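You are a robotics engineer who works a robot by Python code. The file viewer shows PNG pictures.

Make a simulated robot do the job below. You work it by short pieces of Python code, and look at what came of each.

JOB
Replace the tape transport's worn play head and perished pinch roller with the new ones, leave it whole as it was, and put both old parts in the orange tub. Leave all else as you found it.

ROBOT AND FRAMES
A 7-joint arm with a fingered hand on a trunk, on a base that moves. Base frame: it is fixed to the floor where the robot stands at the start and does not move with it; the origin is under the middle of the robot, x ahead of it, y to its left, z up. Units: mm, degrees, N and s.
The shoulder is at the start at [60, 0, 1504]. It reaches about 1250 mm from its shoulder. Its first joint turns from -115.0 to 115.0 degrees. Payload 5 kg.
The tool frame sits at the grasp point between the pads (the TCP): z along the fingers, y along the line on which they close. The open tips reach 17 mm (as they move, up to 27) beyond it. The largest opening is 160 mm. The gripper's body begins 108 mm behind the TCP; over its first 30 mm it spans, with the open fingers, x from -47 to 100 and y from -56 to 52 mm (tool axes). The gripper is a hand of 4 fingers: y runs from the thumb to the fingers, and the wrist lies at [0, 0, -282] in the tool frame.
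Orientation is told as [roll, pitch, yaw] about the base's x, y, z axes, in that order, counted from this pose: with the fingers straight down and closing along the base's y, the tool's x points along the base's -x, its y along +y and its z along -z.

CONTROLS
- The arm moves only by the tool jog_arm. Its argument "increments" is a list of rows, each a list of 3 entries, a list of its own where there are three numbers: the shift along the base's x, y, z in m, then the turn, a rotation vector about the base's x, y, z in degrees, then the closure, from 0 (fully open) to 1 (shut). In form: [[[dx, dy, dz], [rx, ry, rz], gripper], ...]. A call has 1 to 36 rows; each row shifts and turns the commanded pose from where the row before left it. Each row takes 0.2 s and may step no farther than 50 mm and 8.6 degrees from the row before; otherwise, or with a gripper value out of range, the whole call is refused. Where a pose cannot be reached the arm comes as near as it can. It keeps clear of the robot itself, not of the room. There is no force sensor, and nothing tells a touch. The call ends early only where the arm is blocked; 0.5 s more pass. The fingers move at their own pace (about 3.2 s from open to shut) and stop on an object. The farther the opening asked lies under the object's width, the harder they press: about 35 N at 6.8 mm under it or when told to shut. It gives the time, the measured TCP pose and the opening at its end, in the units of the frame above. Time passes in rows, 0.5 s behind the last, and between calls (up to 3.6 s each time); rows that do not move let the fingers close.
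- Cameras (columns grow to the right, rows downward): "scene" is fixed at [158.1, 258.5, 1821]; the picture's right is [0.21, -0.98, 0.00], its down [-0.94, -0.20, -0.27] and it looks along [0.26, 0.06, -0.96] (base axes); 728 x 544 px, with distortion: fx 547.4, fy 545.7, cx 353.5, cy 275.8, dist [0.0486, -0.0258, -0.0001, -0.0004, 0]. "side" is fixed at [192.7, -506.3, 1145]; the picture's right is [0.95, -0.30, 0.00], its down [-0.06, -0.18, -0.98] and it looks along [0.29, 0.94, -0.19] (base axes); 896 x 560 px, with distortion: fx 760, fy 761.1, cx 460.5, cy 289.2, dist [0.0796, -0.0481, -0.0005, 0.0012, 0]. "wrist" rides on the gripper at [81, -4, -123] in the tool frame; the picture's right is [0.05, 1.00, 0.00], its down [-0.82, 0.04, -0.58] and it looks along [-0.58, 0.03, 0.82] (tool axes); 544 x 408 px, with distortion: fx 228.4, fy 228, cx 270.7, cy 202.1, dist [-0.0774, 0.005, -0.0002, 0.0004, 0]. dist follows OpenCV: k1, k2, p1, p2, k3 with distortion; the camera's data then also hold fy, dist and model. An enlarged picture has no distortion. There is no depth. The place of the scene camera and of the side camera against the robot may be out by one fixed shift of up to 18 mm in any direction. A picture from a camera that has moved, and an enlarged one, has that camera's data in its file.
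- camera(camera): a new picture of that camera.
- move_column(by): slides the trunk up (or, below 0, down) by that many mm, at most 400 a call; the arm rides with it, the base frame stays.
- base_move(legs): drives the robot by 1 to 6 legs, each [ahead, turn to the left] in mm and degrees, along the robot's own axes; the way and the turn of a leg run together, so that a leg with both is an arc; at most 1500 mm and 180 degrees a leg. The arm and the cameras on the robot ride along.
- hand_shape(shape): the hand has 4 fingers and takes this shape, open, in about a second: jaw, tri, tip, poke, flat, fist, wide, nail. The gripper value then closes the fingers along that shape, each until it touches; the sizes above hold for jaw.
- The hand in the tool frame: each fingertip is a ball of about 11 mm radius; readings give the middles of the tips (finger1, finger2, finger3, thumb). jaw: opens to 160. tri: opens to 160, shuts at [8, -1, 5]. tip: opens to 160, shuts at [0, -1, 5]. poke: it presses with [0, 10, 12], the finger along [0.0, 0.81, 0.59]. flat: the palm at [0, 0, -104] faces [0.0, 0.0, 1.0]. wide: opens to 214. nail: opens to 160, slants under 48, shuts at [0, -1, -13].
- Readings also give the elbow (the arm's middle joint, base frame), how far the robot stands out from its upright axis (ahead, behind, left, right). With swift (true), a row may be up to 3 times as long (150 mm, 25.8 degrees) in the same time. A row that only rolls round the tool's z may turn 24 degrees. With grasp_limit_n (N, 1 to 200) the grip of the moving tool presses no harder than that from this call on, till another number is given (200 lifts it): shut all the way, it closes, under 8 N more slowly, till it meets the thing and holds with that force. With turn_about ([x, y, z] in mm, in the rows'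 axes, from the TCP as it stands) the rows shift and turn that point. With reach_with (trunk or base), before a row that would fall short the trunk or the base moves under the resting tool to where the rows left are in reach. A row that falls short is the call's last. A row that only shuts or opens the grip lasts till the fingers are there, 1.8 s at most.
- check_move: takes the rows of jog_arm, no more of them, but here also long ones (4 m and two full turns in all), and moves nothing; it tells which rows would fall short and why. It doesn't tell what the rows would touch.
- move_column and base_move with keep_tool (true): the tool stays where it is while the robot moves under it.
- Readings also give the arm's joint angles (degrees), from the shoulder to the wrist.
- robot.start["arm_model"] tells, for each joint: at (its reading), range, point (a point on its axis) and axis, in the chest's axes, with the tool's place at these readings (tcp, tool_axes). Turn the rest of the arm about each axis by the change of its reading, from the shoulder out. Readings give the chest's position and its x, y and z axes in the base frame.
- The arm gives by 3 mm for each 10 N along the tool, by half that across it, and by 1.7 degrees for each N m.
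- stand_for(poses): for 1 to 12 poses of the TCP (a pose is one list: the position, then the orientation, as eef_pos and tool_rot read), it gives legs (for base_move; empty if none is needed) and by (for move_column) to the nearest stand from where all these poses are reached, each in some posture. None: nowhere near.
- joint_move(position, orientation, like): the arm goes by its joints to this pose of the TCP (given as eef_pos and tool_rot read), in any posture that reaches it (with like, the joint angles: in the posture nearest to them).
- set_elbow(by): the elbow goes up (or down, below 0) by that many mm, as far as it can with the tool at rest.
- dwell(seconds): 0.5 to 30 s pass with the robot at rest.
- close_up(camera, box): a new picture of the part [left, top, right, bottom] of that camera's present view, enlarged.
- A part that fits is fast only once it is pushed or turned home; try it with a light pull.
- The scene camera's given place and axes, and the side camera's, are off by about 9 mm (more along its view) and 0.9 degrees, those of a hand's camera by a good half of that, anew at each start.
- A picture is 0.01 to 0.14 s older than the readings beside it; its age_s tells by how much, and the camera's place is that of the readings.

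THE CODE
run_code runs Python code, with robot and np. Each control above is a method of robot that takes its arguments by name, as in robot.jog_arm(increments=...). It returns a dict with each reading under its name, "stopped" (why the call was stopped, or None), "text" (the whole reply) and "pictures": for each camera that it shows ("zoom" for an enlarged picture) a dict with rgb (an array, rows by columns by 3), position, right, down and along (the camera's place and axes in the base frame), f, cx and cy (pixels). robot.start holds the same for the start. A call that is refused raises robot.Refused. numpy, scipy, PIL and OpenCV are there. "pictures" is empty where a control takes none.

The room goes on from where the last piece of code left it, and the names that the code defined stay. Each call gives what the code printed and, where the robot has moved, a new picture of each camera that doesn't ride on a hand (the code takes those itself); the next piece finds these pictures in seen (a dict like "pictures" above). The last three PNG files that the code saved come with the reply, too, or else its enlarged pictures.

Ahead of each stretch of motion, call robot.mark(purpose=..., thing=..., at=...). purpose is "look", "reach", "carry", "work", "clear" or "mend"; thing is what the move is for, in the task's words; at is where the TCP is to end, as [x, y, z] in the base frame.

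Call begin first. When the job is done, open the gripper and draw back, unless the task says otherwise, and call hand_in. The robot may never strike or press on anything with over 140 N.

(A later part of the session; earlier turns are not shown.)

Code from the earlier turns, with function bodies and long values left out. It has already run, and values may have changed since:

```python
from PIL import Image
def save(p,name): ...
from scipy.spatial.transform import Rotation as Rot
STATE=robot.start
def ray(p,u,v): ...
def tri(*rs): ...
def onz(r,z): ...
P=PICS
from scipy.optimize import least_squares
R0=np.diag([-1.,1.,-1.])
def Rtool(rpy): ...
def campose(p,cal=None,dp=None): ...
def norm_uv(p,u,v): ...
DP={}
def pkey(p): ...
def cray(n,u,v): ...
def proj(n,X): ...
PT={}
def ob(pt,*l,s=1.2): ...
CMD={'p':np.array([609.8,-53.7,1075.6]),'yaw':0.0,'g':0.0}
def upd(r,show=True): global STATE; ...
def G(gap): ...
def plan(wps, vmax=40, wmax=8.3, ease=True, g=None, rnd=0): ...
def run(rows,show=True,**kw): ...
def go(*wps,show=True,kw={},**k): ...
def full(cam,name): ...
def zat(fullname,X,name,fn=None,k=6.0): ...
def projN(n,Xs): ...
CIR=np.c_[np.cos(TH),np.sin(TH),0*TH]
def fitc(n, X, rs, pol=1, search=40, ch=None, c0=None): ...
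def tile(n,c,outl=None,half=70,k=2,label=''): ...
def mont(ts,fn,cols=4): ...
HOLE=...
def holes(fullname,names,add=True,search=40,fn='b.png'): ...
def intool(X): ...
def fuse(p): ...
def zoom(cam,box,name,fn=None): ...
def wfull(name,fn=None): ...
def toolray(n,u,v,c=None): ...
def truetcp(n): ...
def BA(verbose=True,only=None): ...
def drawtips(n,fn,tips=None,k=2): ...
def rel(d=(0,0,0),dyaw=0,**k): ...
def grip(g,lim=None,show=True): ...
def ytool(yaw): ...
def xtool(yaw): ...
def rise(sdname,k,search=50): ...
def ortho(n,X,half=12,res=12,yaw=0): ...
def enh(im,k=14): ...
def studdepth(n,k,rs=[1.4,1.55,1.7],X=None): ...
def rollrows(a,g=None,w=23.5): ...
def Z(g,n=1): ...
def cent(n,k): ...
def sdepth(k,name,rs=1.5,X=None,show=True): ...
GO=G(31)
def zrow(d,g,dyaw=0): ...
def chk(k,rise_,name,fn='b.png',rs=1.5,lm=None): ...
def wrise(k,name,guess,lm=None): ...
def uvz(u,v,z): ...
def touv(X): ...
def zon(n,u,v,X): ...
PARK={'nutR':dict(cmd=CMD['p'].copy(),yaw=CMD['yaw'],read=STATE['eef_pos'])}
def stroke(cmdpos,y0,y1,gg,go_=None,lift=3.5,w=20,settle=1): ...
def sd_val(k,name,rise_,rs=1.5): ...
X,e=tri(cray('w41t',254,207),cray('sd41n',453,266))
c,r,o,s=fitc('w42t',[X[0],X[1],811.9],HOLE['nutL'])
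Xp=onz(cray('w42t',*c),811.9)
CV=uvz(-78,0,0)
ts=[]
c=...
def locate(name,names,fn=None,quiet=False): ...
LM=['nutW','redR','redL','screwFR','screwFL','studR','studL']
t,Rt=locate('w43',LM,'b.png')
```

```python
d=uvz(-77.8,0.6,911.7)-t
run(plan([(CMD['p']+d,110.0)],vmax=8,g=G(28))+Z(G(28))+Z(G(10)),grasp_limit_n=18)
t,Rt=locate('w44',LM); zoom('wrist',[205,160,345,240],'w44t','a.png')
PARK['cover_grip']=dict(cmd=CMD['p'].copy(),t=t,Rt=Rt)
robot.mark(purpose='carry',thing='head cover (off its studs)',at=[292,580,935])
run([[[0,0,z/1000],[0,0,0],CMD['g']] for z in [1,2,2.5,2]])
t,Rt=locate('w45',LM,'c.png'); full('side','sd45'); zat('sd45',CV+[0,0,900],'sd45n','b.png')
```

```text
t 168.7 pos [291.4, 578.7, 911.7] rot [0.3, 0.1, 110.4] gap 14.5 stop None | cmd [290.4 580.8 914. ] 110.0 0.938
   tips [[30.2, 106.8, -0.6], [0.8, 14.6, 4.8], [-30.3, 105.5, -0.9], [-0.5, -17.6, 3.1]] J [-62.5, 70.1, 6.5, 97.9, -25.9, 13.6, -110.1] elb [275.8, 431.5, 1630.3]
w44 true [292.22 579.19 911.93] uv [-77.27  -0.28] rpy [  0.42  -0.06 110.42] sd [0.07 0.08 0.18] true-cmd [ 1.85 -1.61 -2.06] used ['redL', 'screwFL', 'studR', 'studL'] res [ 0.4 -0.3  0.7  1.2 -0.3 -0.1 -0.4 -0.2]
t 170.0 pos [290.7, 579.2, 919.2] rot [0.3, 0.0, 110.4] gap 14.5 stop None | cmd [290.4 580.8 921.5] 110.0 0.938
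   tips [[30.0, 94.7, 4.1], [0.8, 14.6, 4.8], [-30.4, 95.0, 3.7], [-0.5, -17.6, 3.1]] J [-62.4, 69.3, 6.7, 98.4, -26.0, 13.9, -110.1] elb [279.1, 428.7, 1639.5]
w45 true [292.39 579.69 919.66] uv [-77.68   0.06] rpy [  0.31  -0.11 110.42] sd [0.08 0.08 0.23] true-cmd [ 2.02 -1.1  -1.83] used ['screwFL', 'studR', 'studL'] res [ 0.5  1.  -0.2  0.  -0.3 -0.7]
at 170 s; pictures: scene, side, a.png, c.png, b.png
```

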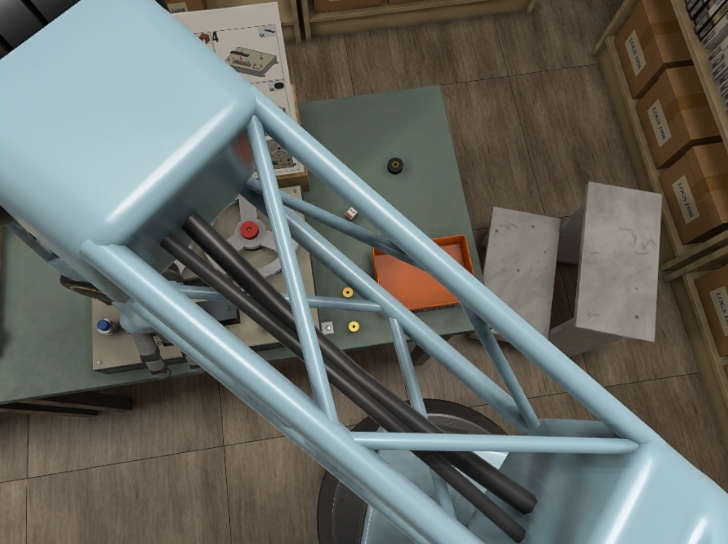

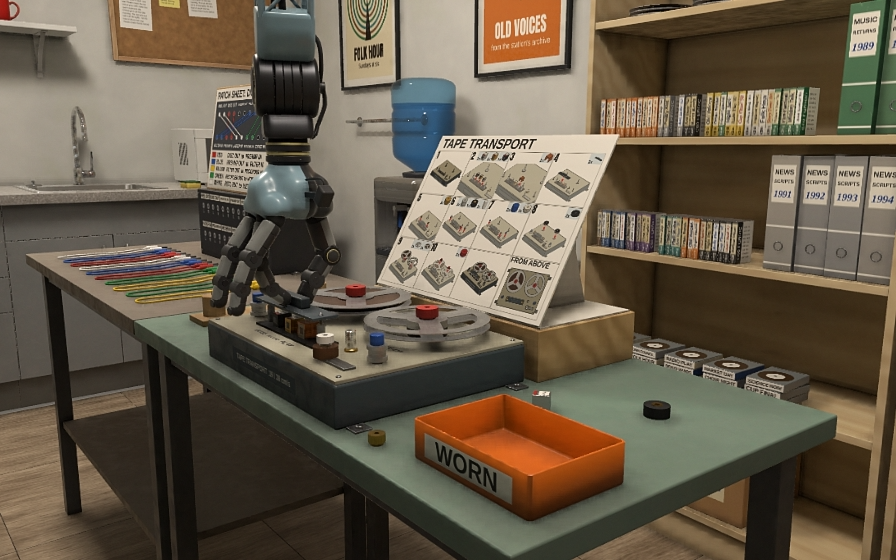

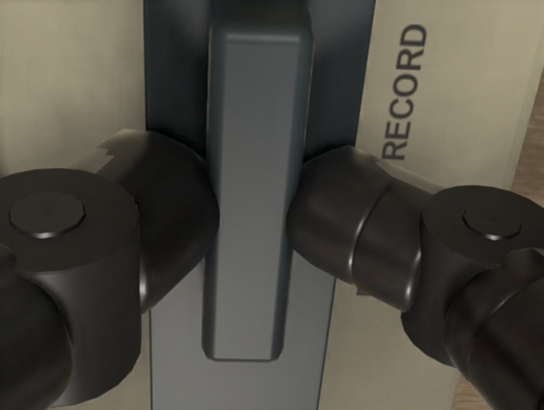

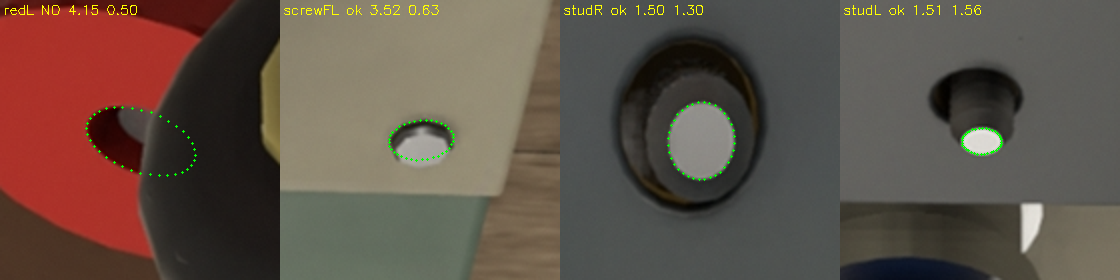

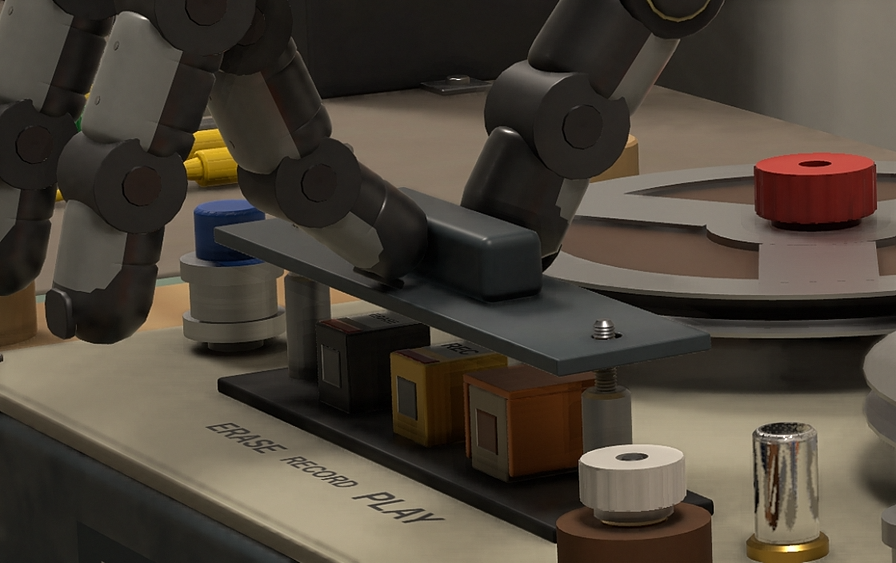

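```python
SPC=uvz(284,388,0)
robot.mark(purpose='carry',thing='head cover (to the table)',at=[round(SPC[0]),round(SPC[1]),823])
rows=plan([(CMD['p']+[0,0,14],110)],vmax=5,ease=False); save_=CMD['p'].copy(); CMD['p']=CMD['p']+[0,0,14]
rows+=plan([(CMD['p']*[1,1,0]+[0,0,955],110),(uvz(290,60,955),110),(uvz(286,388,900),110),(SPC+[0,0,842],110)],rnd=70,vmax=36); CMD['p']=save_
print(len(rows)); run(rows)
wfull('w46','a.png'); full('side','sd46'); zat('sd46',SPC+[0,0,820],'sd46n','b.png',k=3.5)
```

```text
26
t 175.5 pos [781.5, 376.3, 840.6] rot [0.5, -0.3, 110.4] gap 14.4 stop None | cmd [782.  375.8 842. ] 110.0 0.938
   tips [[30.0, 94.7, 4.1], [0.8, 14.6, 4.8], [-30.4, 95.0, 3.7], [-0.5, -17.6, 3.1]] J [-15.7, 92.6, 25.1, 52.2, -38.8, 42.4, -154.7] elb [533.8, 156.4, 1442.5]
at 176 s; pictures: scene, side, a.png, b.png
```

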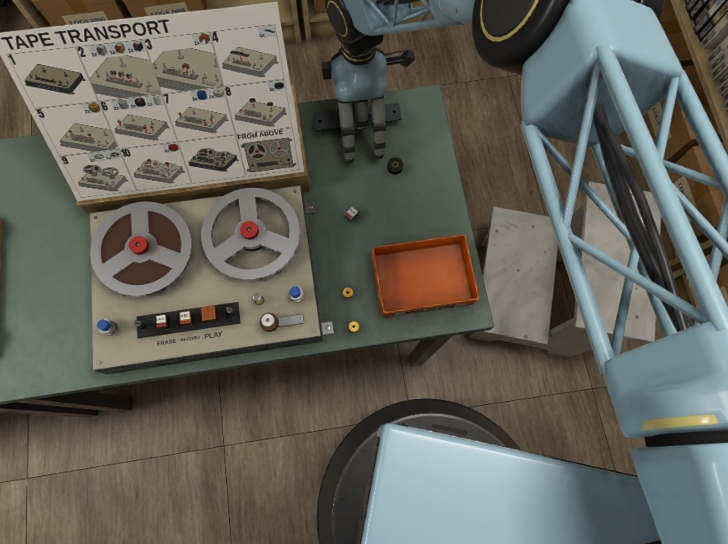

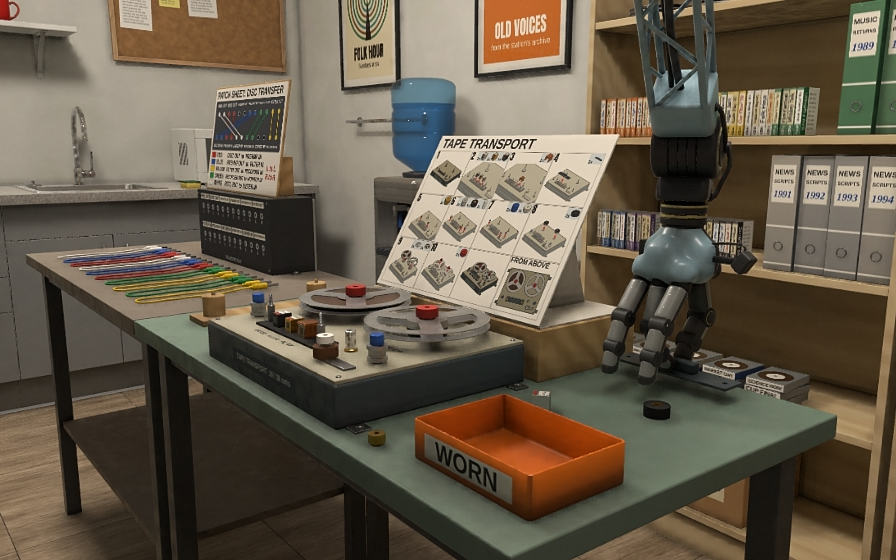

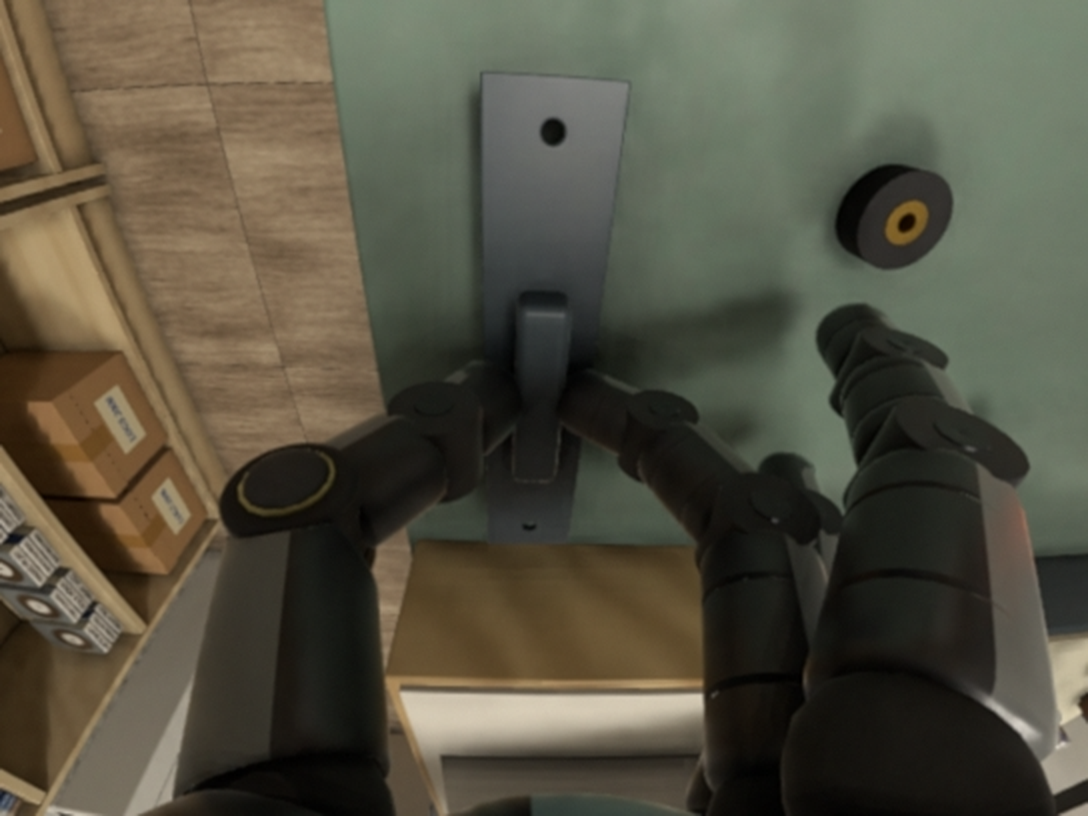

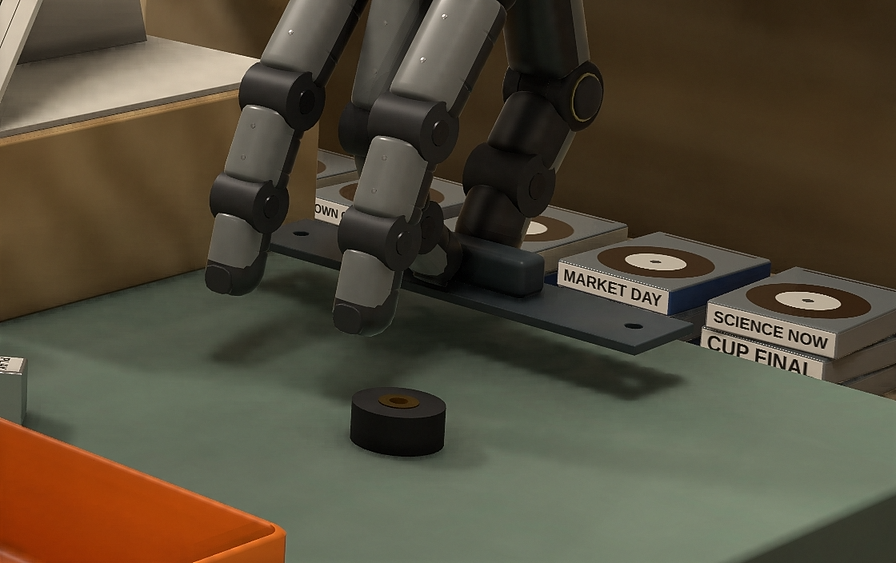

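```python
h=holes('w46',['roller'],fn='c.png')
zat('w46',truetcp('w46')[0]+P['w46']['Rt']@[78,0,20],'w46hR'); zat('w46',truetcp('w46')[0]+P['w46']['Rt']@[-78,0,20],'w46hL')
rel((0,0,-18.2),vmax=6)
robot.mark(purpose='clear',thing='head cover (on the table)',at=[782,376,900])
grip(G(30))
PARK['cover']=dict(cmd=CMD['p'].copy(),yaw=CMD['yaw'],read=STATE['eef_pos'])
wfull('w47'); zoom('wrist',[205,160,345,240],'w47t','c.png')
full('scene','sc47'); zat('sc47',uvz(-50,0,885),'sc47h','a.png',k=7); full('side','sd47'); zat('sd47',uvz(-50,0,880),'sd47h','b.png',k=9)
```

```text
roller [244.6 234. ] pred [252.6 216.7] r 3.19 score 0.98
t 176.8 pos [783.2, 374.5, 822.6] rot [0.3, -0.1, 110.4] gap 14.4 stop None | cmd [782.  375.8 823.8] 110.0 0.938
   tips [[30.0, 94.7, 4.1], [0.8, 14.6, 4.8], [-30.4, 95.0, 3.7], [-0.5, -17.6, 3.1]] J [-16.0, 94.9, 25.2, 49.4, -38.8, 42.5, -155.6] elb [526.4, 158.1, 1420.4]
t 178.4 pos [783.2, 374.4, 823.1] rot [0.3, -0.1, 110.4] gap 29.7 stop None | cmd [782.  375.8 823.8] 110.0 0.812
   tips [[31.1, 123.9, -14.5], [0.7, 24.2, 7.1], [-29.9, 124.3, -13.6], [1.1, -27.8, 4.4]] J [-16.0, 94.8, 25.2, 49.5, -38.8, 42.5, -155.5] elb [524.6, 154.3, 1425.6]
at 178 s; pictures: scene, side, c.png, a.png, b.png
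```

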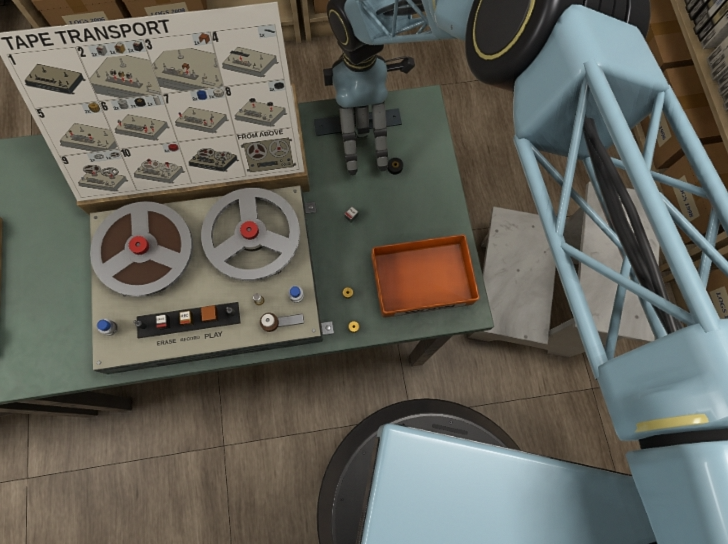

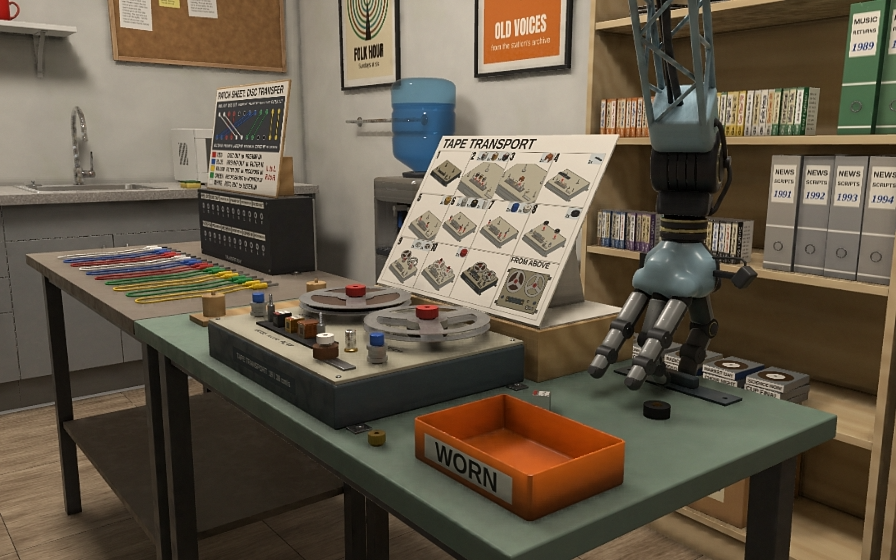

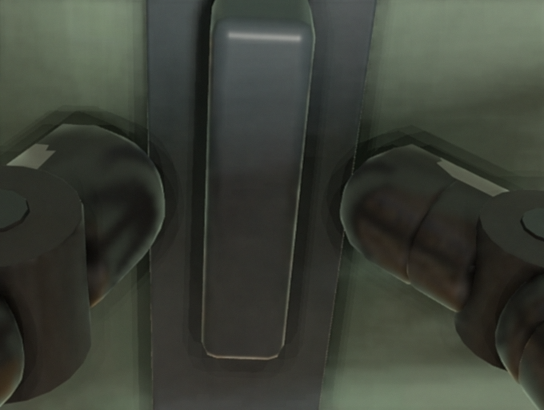

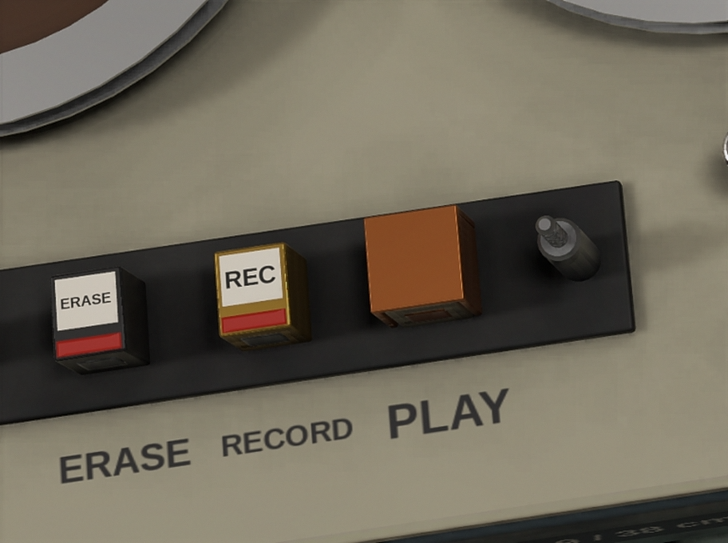

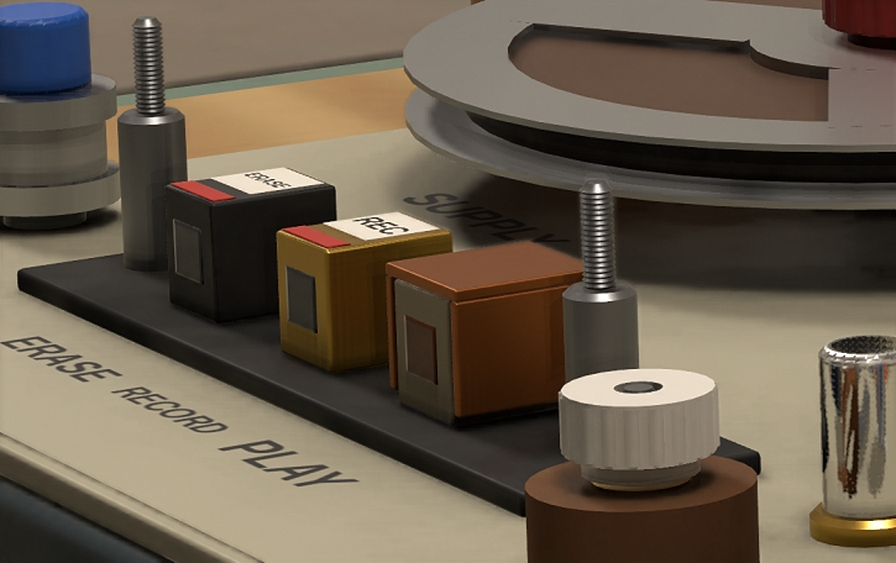

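```python
BA(only=['roller','nutR','nutL','headFR'])
def T2(a,b,na='sc47h',nb='sd47h'): X,e=tri(cray(na,*a),cray(nb,*b)); return touv(X).round(1),round(e[0],2)
for k,a,b in [('shFL',(372,313),(386,263)),('shFR',(463,300),(450,291)),('shBL',(364,218),(525,240)),('recFL',(221,338),(277,230)),('recFR',(289,329),(329,248)),('recBR',(285,243),(452,229)),('recBL',(215,252),(400,212)),('erFR',(122,354),(213,203)),('erBR',(119,267),(336,185)),('studR',(544,222),(596,182)),('baseFR',(634,330),(522,482))]:
    print(k,*T2(a,b))
print('shield BR',touv(onz(cray('sc47h',456,205),884.5)))
for nm,a,b,uv in [('shield foot',455,417,(-28.5,-11.5)),('shield foot L',392,388,(-51,-11.5)),('head foot',445,425,(-31,-11.5)),('rec foot',329,373,(-70,-11)),('post top',600,296,(0,0))]:
    print(nm,touv(zon('sd47h',a,b,uvz(*uv,0))).round(1))
zat('sd47',uvz(-40,-10,875),'sd47k','a.png',k=16); zat('sc47',uvz(-40,-5,880),'sc47k','b.png',k=14)
```

```text
scene [ 1.27 -2.41 -4.1   0.62  0.37  0.14] [3.12 3.42 1.69 0.2  0.18 0.09]
side [-1.48 13.3   8.25  0.03  0.34 -0.11] [1.8  2.01 1.41 0.13 0.11 0.13]
wrist [-1.58 -6.92  0.54 -0.05  0.33 -0.13] [0.51 0.91 0.83 0.16 0.1  0.08]
headFR [558.2 340.8 818.5] [0.6 0.7 0.9]
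nutL [264.7 653.2 905.6] [0.6 0.7 1.1]
nutR [319.2 506.9 905.7] [0.4 0.4 1. ]
roller [696.5 277.7 814. ] [0.7 0.6 0.9]
cost 19.8 n 80 big: []
shFL [-48.5 -11.1 884.7] 0.11
shFR [-25.9 -11.4 884.8] 0.19
shBL [-48.8  13.1 884.9] 0.28
recFL [-86.6 -11.3 882.9] 0.3
recFR [-69.5 -11.2 883.1] 0.72
recBR [-69.2  10.4 883.2] 0.13
recBL [-86.9  10.5 882.8] 0.14
erFR [-111.1  -11.3  882.7] 0.78
erBR [-110.8   10.6  882.8] 0.28
studR [ -0.4   0.4 904.6] 0.28
baseFR [ 12.4 -20.4 864.7] 0.2
shield BR [-25.69835378  13.43106973 884.5       ]
shield foot [-28.  -10.5 864.6]
shield foot L [-50.2  -9.9 864.5]
head foot [-30.7 -10.9 862.8]
rec foot [-70. -11. 863.]
post top [ -0.   -0.1 887.3]
at 178 s; pictures: a.png, b.png
```

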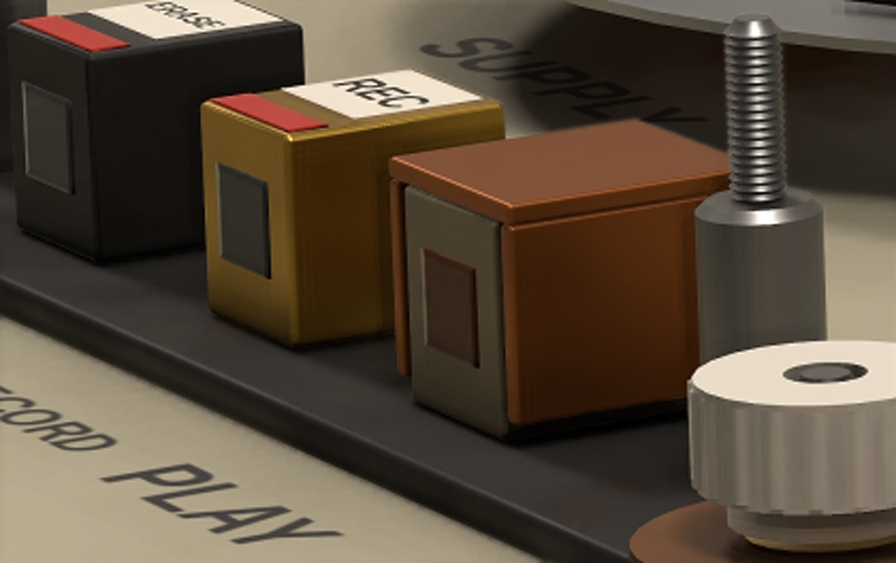

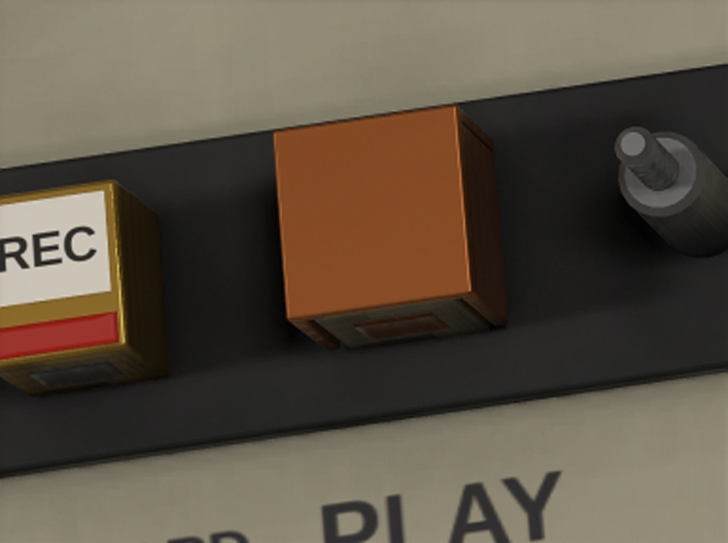

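```python
sh=PT['nutR']-(PT['studR']+[0,0,.92]); print(sh, PT['nutL']-(PT['studL']+[0,0,.92]))
PT['screwFL']=PT['screwFL']+PT['nutL']-(PT['studL']+[0,0,.92]); PT['studR']=PT['nutR']-[0,0,.92]; PT['studL']=PT['nutL']-[0,0,.92]
U_=(PT['nutR']-PT['nutL']); U_[2]=0; U_/=np.linalg.norm(U_); V_=np.array([-U_[1],U_[0],0]); O_=PT['nutR']*[1,1,0]; DYAW=np.degrees(np.arctan2(V_[1],V_[0])); print(DYAW)
OFF=np.array([1.7,-1.0,-2.2])
SH=uvz(-37.2,1.5,0)
robot.mark(purpose='reach',thing='copper shield over the play head',at=[round(SH[0]),round(SH[1]),889])
rows=plan([(CMD['p']+[0,0,70],110),(uvz(290,70,950),110),(SH+[0,0,950]-OFF,110),(SH+[0,0,908]-OFF,110)],rnd=45,vmax=40)
for r_ in rows[3:]: r_[2]=G(37)
run(rows)
t,Rt=locate('w48',LM,'c.png'); zoom('wrist',[205,130,345,240],'w48t','a.png'); full('side','sd48'); zat('sd48',uvz(-37,0,890),'sd48h','b.png',k=7)
```

```text
[-0.14030474  0.07178536 -0.14851659] [-0.34759642  0.00956461 -0.16537053]
20.459774788364395
t 183.1 pos [304.8, 539.7, 908.0] rot [0.3, 0.0, 110.4] gap 35.6 stop None | cmd [305.9 543.3 910.2] 110.0 0.769
   tips [[30.2, 122.0, -13.2], [0.1, 29.5, 7.0], [-30.4, 123.7, -12.8], [0.4, -31.0, 3.8]] J [-60.8, 69.5, 5.0, 102.1, -27.0, 9.9, -110.8] elb [289.0, 423.6, 1641.9]
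w48 true [306.68 540.51 908.7 ] uv [-35.86  -0.04] rpy [  0.3    0.07 110.39] sd [0.07 0.06 0.14] true-cmd [ 0.73 -2.79 -1.5 ] used ['nutW', 'screwFL', 'studR', 'studL'] res [-0.2 -0.1  0.2  0.8  0.2  0.2 -0.5 -0.6]
at 183 s; pictures: scene, side, c.png, a.png, b.png
```

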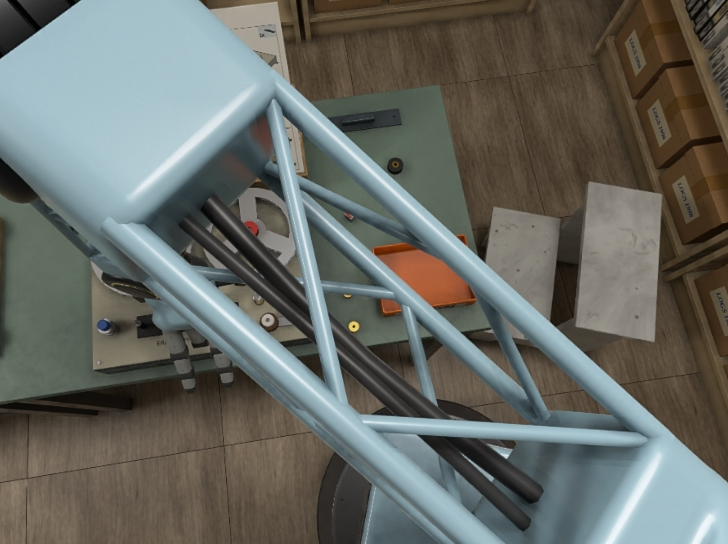

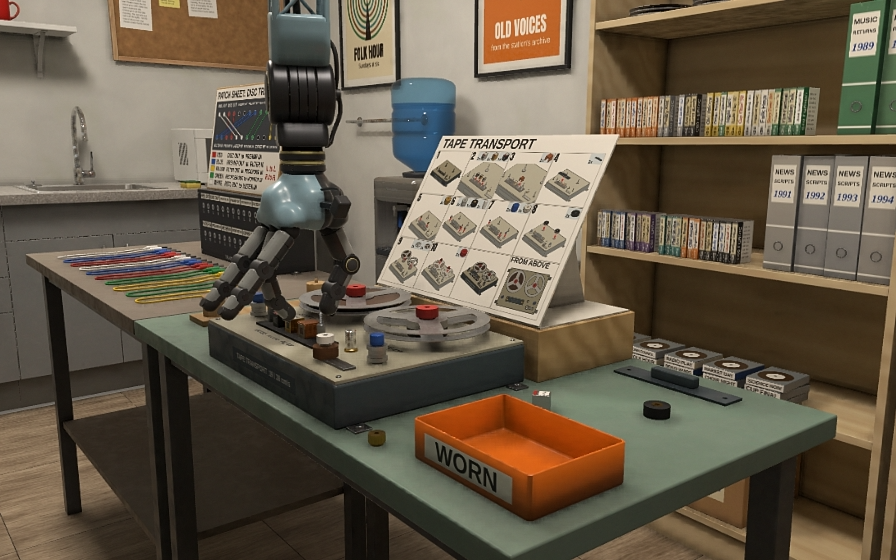

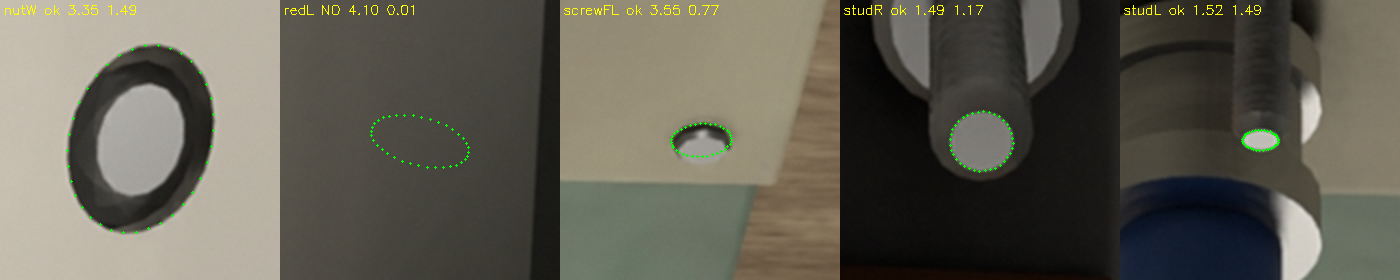

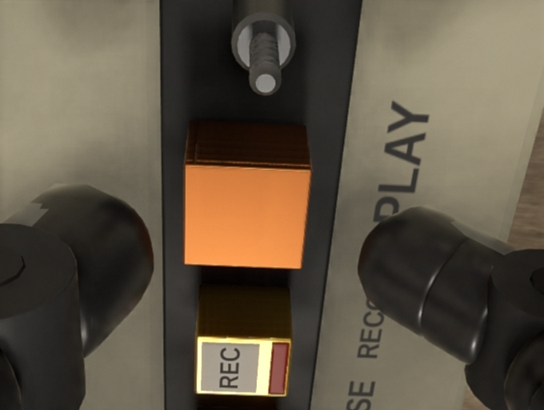

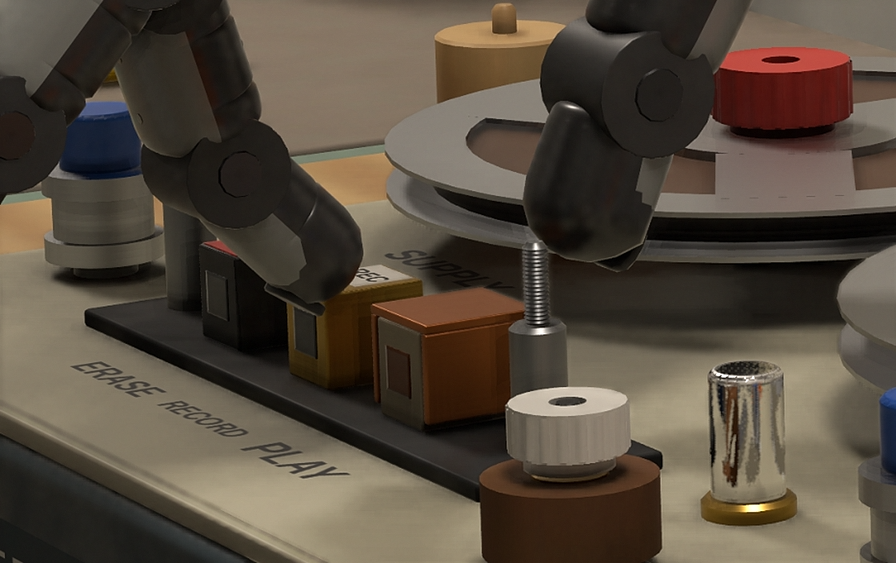

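```python
cs=np.array([touv(onz(cray('w48t',a,b),884.6)) for a,b in [(184,163),(311.5,168.5),(301,268),(185,263.5)]]); print(cs.round(2),cs.mean(0))
print('REC',np.array([touv(onz(cray('w48t',a,b),882.7)) for a,b in [(196,336),(291,339),(286,397),(195,394)]]).round(2))
SHC=cs.mean(0)
d=uvz(SHC[0],SHC[1]+.5,889.2)-t; print(d)
run(plan([(CMD['p']+d,110.0)],vmax=8)+Z(G(37))+Z(G(18)),grasp_limit_n=12)
t,Rt=locate('w49',LM); zoom('wrist',[205,160,345,240],'w49t','a.png'); full('side','sd49'); zat('sd49',uvz(-37,0,885),'sd49h','b.png',k=9)
PARK['shield_grip']=dict(cmd=CMD['p'].copy(),t=t,Rt=Rt)
```

```text
[[-25.28  13.59 884.6 ]
 [-25.22 -10.8  884.6 ]
 [-48.58 -10.81 884.6 ]
 [-48.64  13.24 884.6 ]] [-36.92922401   1.30549474 884.6       ]
REC [[-69.57  10.77 882.7 ]
 [-69.4  -10.47 882.7 ]
 [-87.23 -10.71 882.7 ]
 [-87.29  10.75 882.7 ]]
[  1.35098359   1.64578084 -19.4986026 ]
t 185.6 pos [308.2, 542.7, 889.6] rot [0.3, 0.0, 110.4] gap 21.8 stop None | cmd [307.3 544.9 890.7] 110.0 0.887
   tips [[30.4, 111.4, -4.0], [0.3, 20.1, 6.0], [-29.8, 106.2, -0.4], [-0.2, -20.7, 3.1]] J [-60.9, 71.8, 4.9, 100.0, -27.4, 9.5, -110.6] elb [293.5, 428.5, 1619.6]
w49 true [308.39 543.59 888.77] uv [-38.15   2.65] rpy [  0.31  -0.03 110.41] sd [0.06 0.05 0.12] true-cmd [ 1.09 -1.36 -1.93] used ['nutW', 'screwFL', 'studR', 'studL'] res [-0.3 -0.2  0.2  0.4  0.2  0.5 -0.  -0.7]
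at 186 s; pictures: scene, side, a.png, b.png
```

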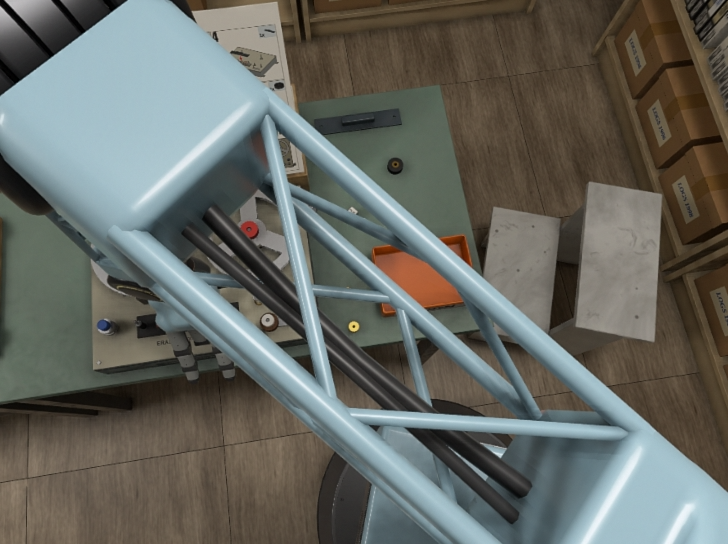

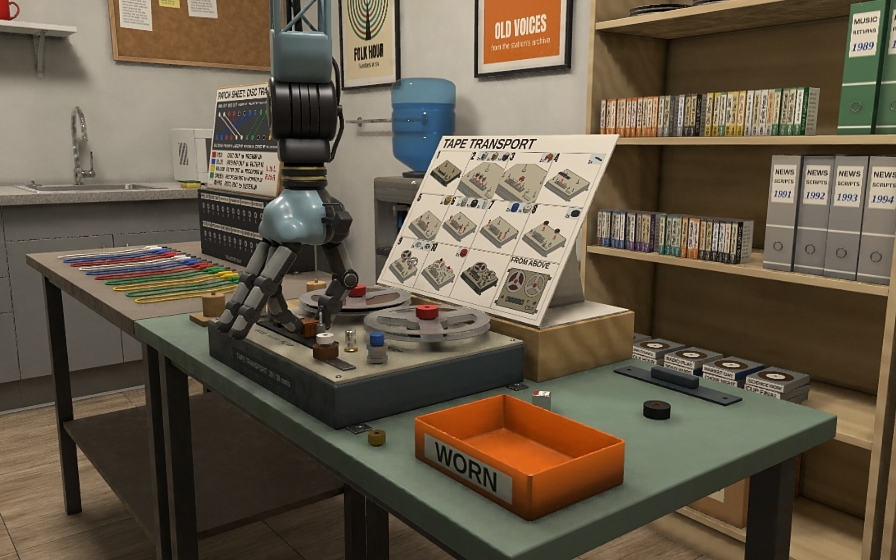

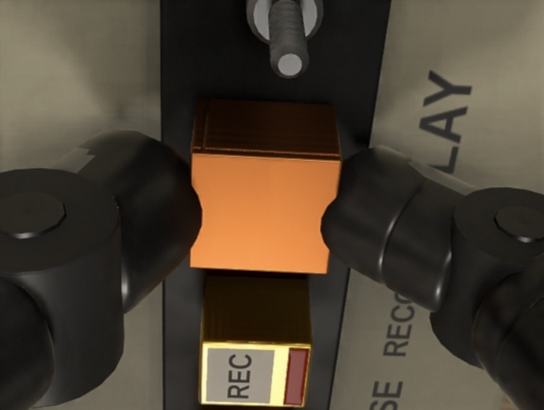

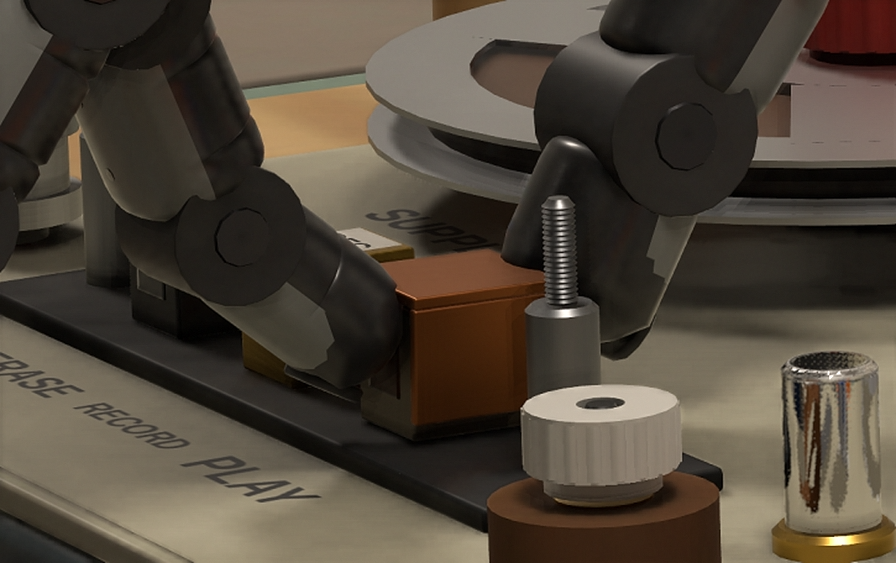

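```python
robot.mark(purpose='carry',thing='copper shield (off the play head)',at=[308,543,915])
run([[[0,0,z/1000],[0,0,0],CMD['g']] for z in [1,1.5,2,2,1.5]])
t,Rt=locate('w50',LM); zoom('wrist',[205,160,345,240],'w50t','a.png'); full('side','sd50'); zat('sd50',uvz(-37,0,885),'sd50h','b.png',k=9)
```

```text
t 187.2 pos [307.9, 543.2, 898.0] rot [0.3, -0.1, 110.4] gap 21.1 stop None | cmd [307.3 544.9 898.7] 110.0 0.887
   tips [[30.7, 106.2, -1.4], [0.1, 16.5, 4.6], [-29.9, 106.8, -1.6], [-0.2, -20.7, 3.1]] J [-60.7, 70.8, 5.1, 100.6, -27.5, 9.9, -110.6] elb [290.5, 426.2, 1623.7]
w50 true [309.1  544.08 897.76] uv [-38.36   3.48] rpy [  0.33  -0.12 110.39] sd [0.07 0.06 0.13] true-cmd [ 1.8  -0.87 -0.95] used ['nutW', 'screwFL', 'studR', 'studL'] res [-0.1 -0.3 -0.1  0.2  0.2  0.7 -0.3 -0.7]
at 187 s; pictures: scene, side, a.png, b.png
```

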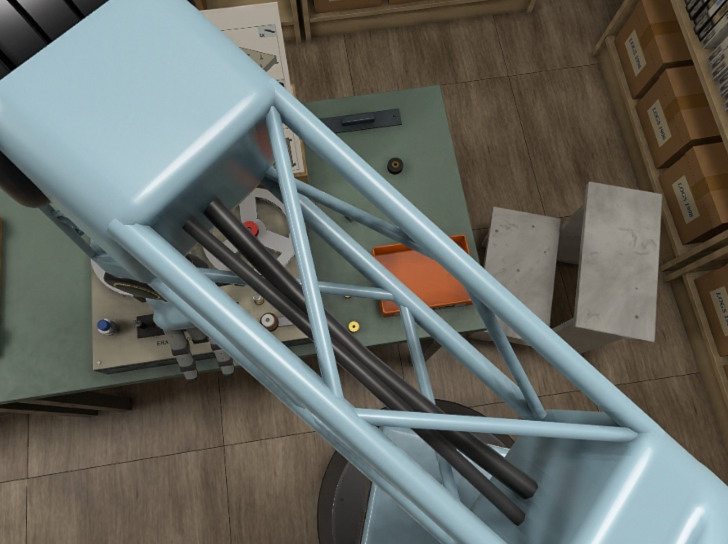

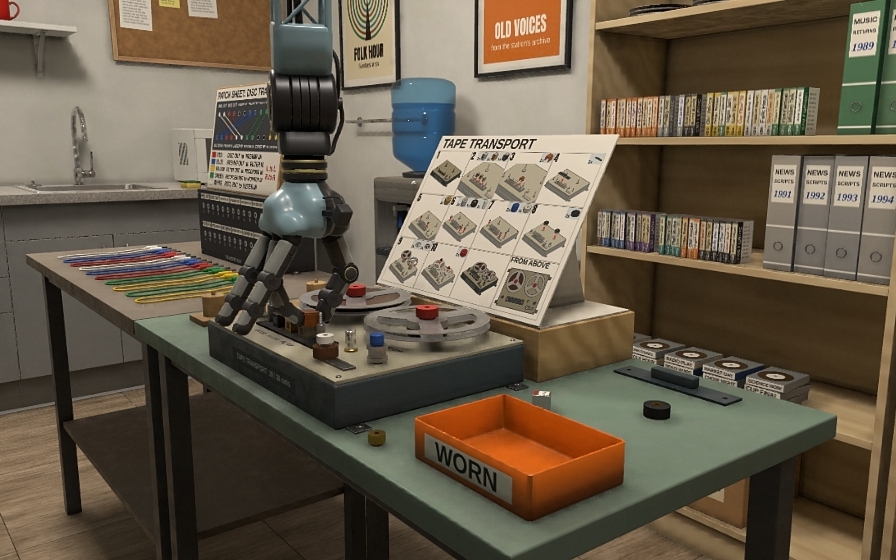

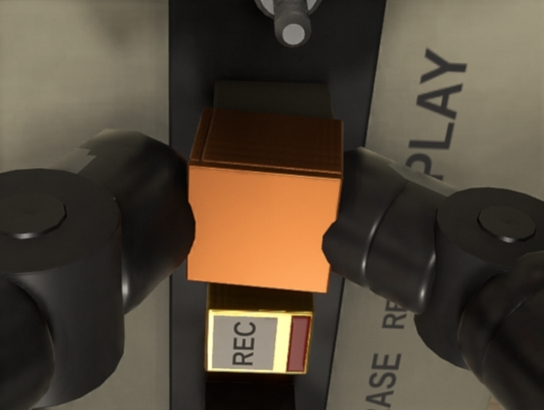

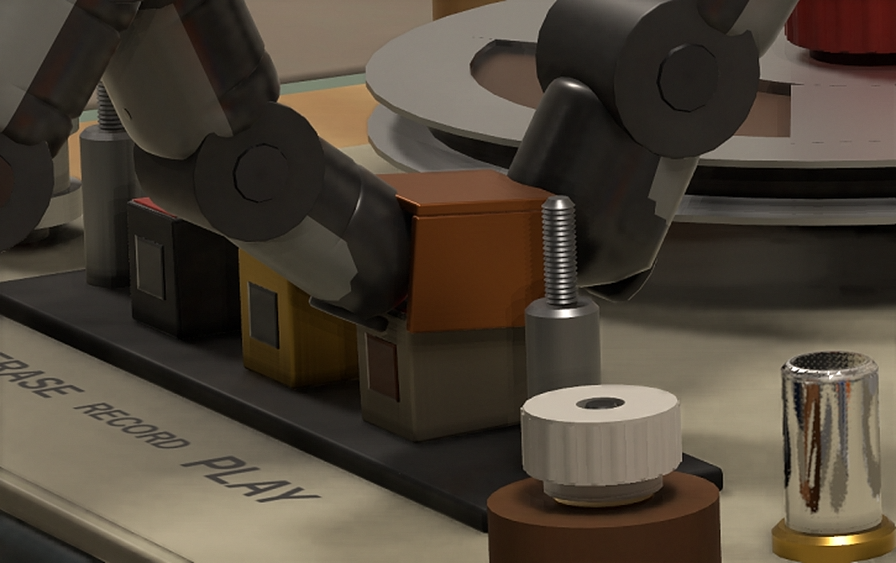

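```python
run([[[0,0,z/1000],[0,0,0],CMD['g']] for z in [2,3,4,5,5,3]])
t,Rt=locate('w51',LM); zoom('wrist',[205,160,345,240],'w51t','a.png'); full('side','sd51'); zat('sd51',uvz(-37,0,900),'sd51h','b.png',k=8)
```

```text
t 188.9 pos [308.5, 543.0, 918.6] rot [0.3, 0.0, 110.4] gap 13.2 stop None | cmd [307.3 544.9 920.7] 110.0 0.887
   tips [[30.2, 117.4, -7.5], [0.1, 13.2, 5.5], [-30.1, 115.4, -6.6], [-0.2, -18.3, 3.2]] J [-60.3, 68.5, 5.6, 102.2, -27.7, 10.7, -110.5] elb [288.9, 423.2, 1648.0]
w51 true [309.52 544.31 918.68] uv [-38.42   3.96] rpy [  0.3   -0.01 110.42] sd [0.07 0.06 0.1 ] true-cmd [ 2.22 -0.64 -2.02] used ['nutW', 'redR', 'screwFL', 'studR', 'studL'] res [-0.1 -0.  -0.2  0.4 -0.3  0.7  0.6 -0.1 -0.5 -0.7]
at 189 s; pictures: scene, side, a.png, b.png
```

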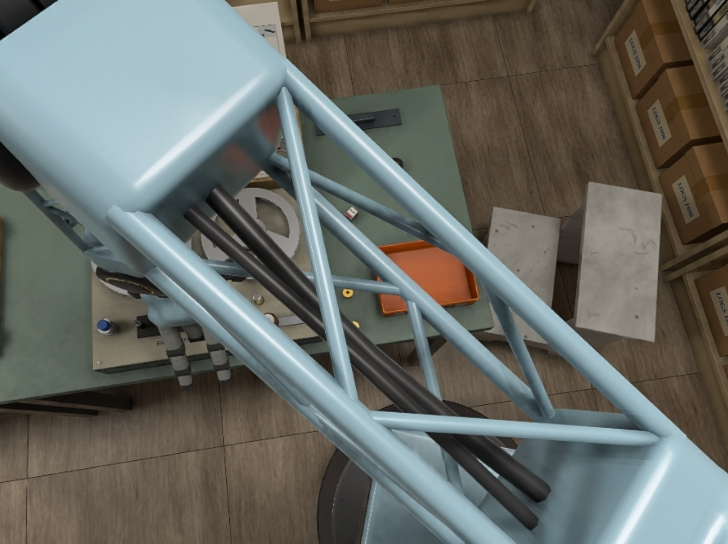

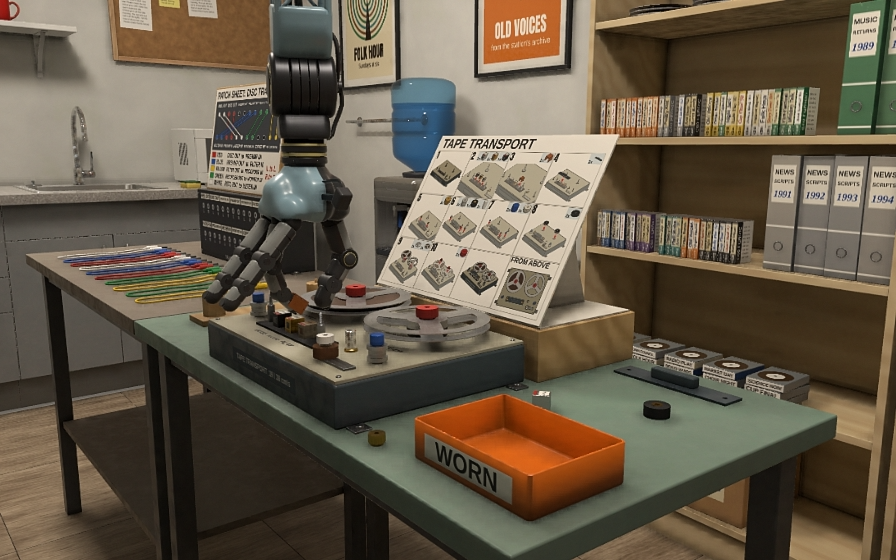

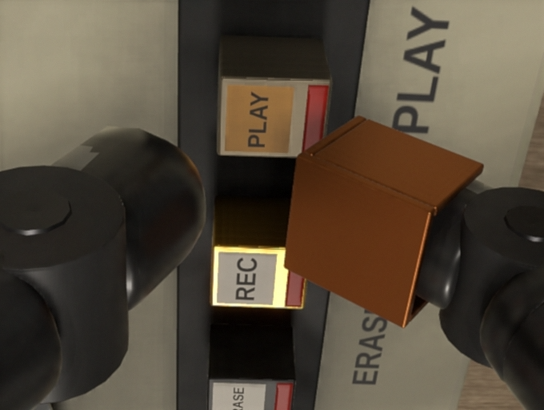

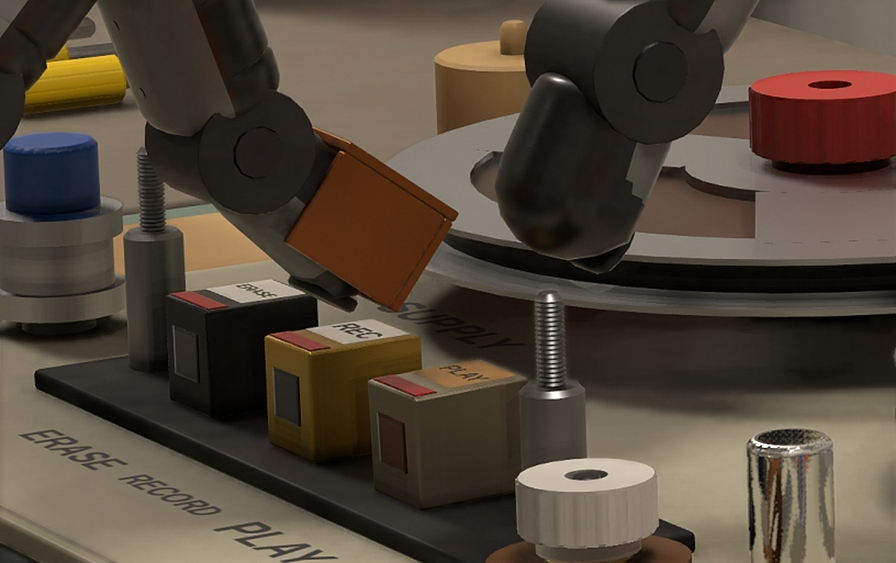

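```python
SW,SD,SHH=23.3,24.2,20.1
def boxpt(nm,W,D,H):
    # nm like 'TFR': top/bottom, front/back, left/right; frame u,v,z with origin at top centre
    return np.array([(W/2 if nm[2]=='R' else -W/2),(-D/2 if nm[1]=='F' else D/2),(0 if nm[0]=='T' else -H)])
DK=lambda:np.array([U_,V_,[0,0,1]]).T
def fitbox(obs,dims,x0):
    def f(x):
        Rm=Rot.from_euler('xyz',x[3:],degrees=True).as_matrix()
        return np.concatenate([proj(n,uvz(*(x[:3]+Rm@boxpt(nm,*dims))))-[a,b] for nm,n,a,b in obs])
    s=least_squares(f,np.array(x0,float),loss='soft_l1',f_scale=2); print('box uvz',s.x[:3].round(2),'rot(u,v,z)',s.x[3:].round(1),'res',np.abs(s.fun).max().round(1)); return s.x
zat('w51',uvz(-38,-15,915),'w51s','a.png',k=7); zat('sd51',uvz(-38,-15,912),'sd51s','b.png',k=16)
x=fitbox([('TBR','w51t',297,157),('TFR','w51t',435,209),('TFL','w51t',404,326),('TBL','w51t',285,267),('BBR','w51t',360,116),('BFR','w51t',484,166),('TBR','sd51h',459,214),('TFL','sd51h',316,129),('BFR','sd51h',286,241),('BBR','sd51h',401,310)],(SW,SD,SHH),[-38,-12,922,-30,0,0])
Rm=Rot.from_euler('xyz',x[3:],degrees=True).as_matrix()
for nm in ['BBR','BBL','BFR','BFL','TBR','TFR']: print(nm,(x[:3]+Rm@boxpt(nm,SW,SD,SHH)).round(1))
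print('TCP',touv(t).round(1))
print('old head',np.array([touv(onz(cray('w51t',a,b),882.7)) for a,b in [(218,77),(331,81),(325,159),(218,155)]]).round(2))
```

```text
box uvz [-37.3  -12.16 922.14] rot(u,v,z) [-36.5   1.6  -1.8] res 23.5
BBR [-26.4 -14.7 898.5]
BBL [-49.7 -14.  899.1]
BFR [-26.6 -34.2 912.8]
BFL [-49.9 -33.5 913.5]
TBR [-25.6  -2.8 914.6]
TFR [-25.8 -22.3 929. ]
TCP [-38.4   4.  918.7]
old head [[-28.46  10.89 882.7 ]
 [-28.18 -11.02 882.7 ]
 [-45.94 -11.68 882.7 ]
 [-46.1   10.33 882.7 ]]
at 189 s; pictures: a.png, b.png
```

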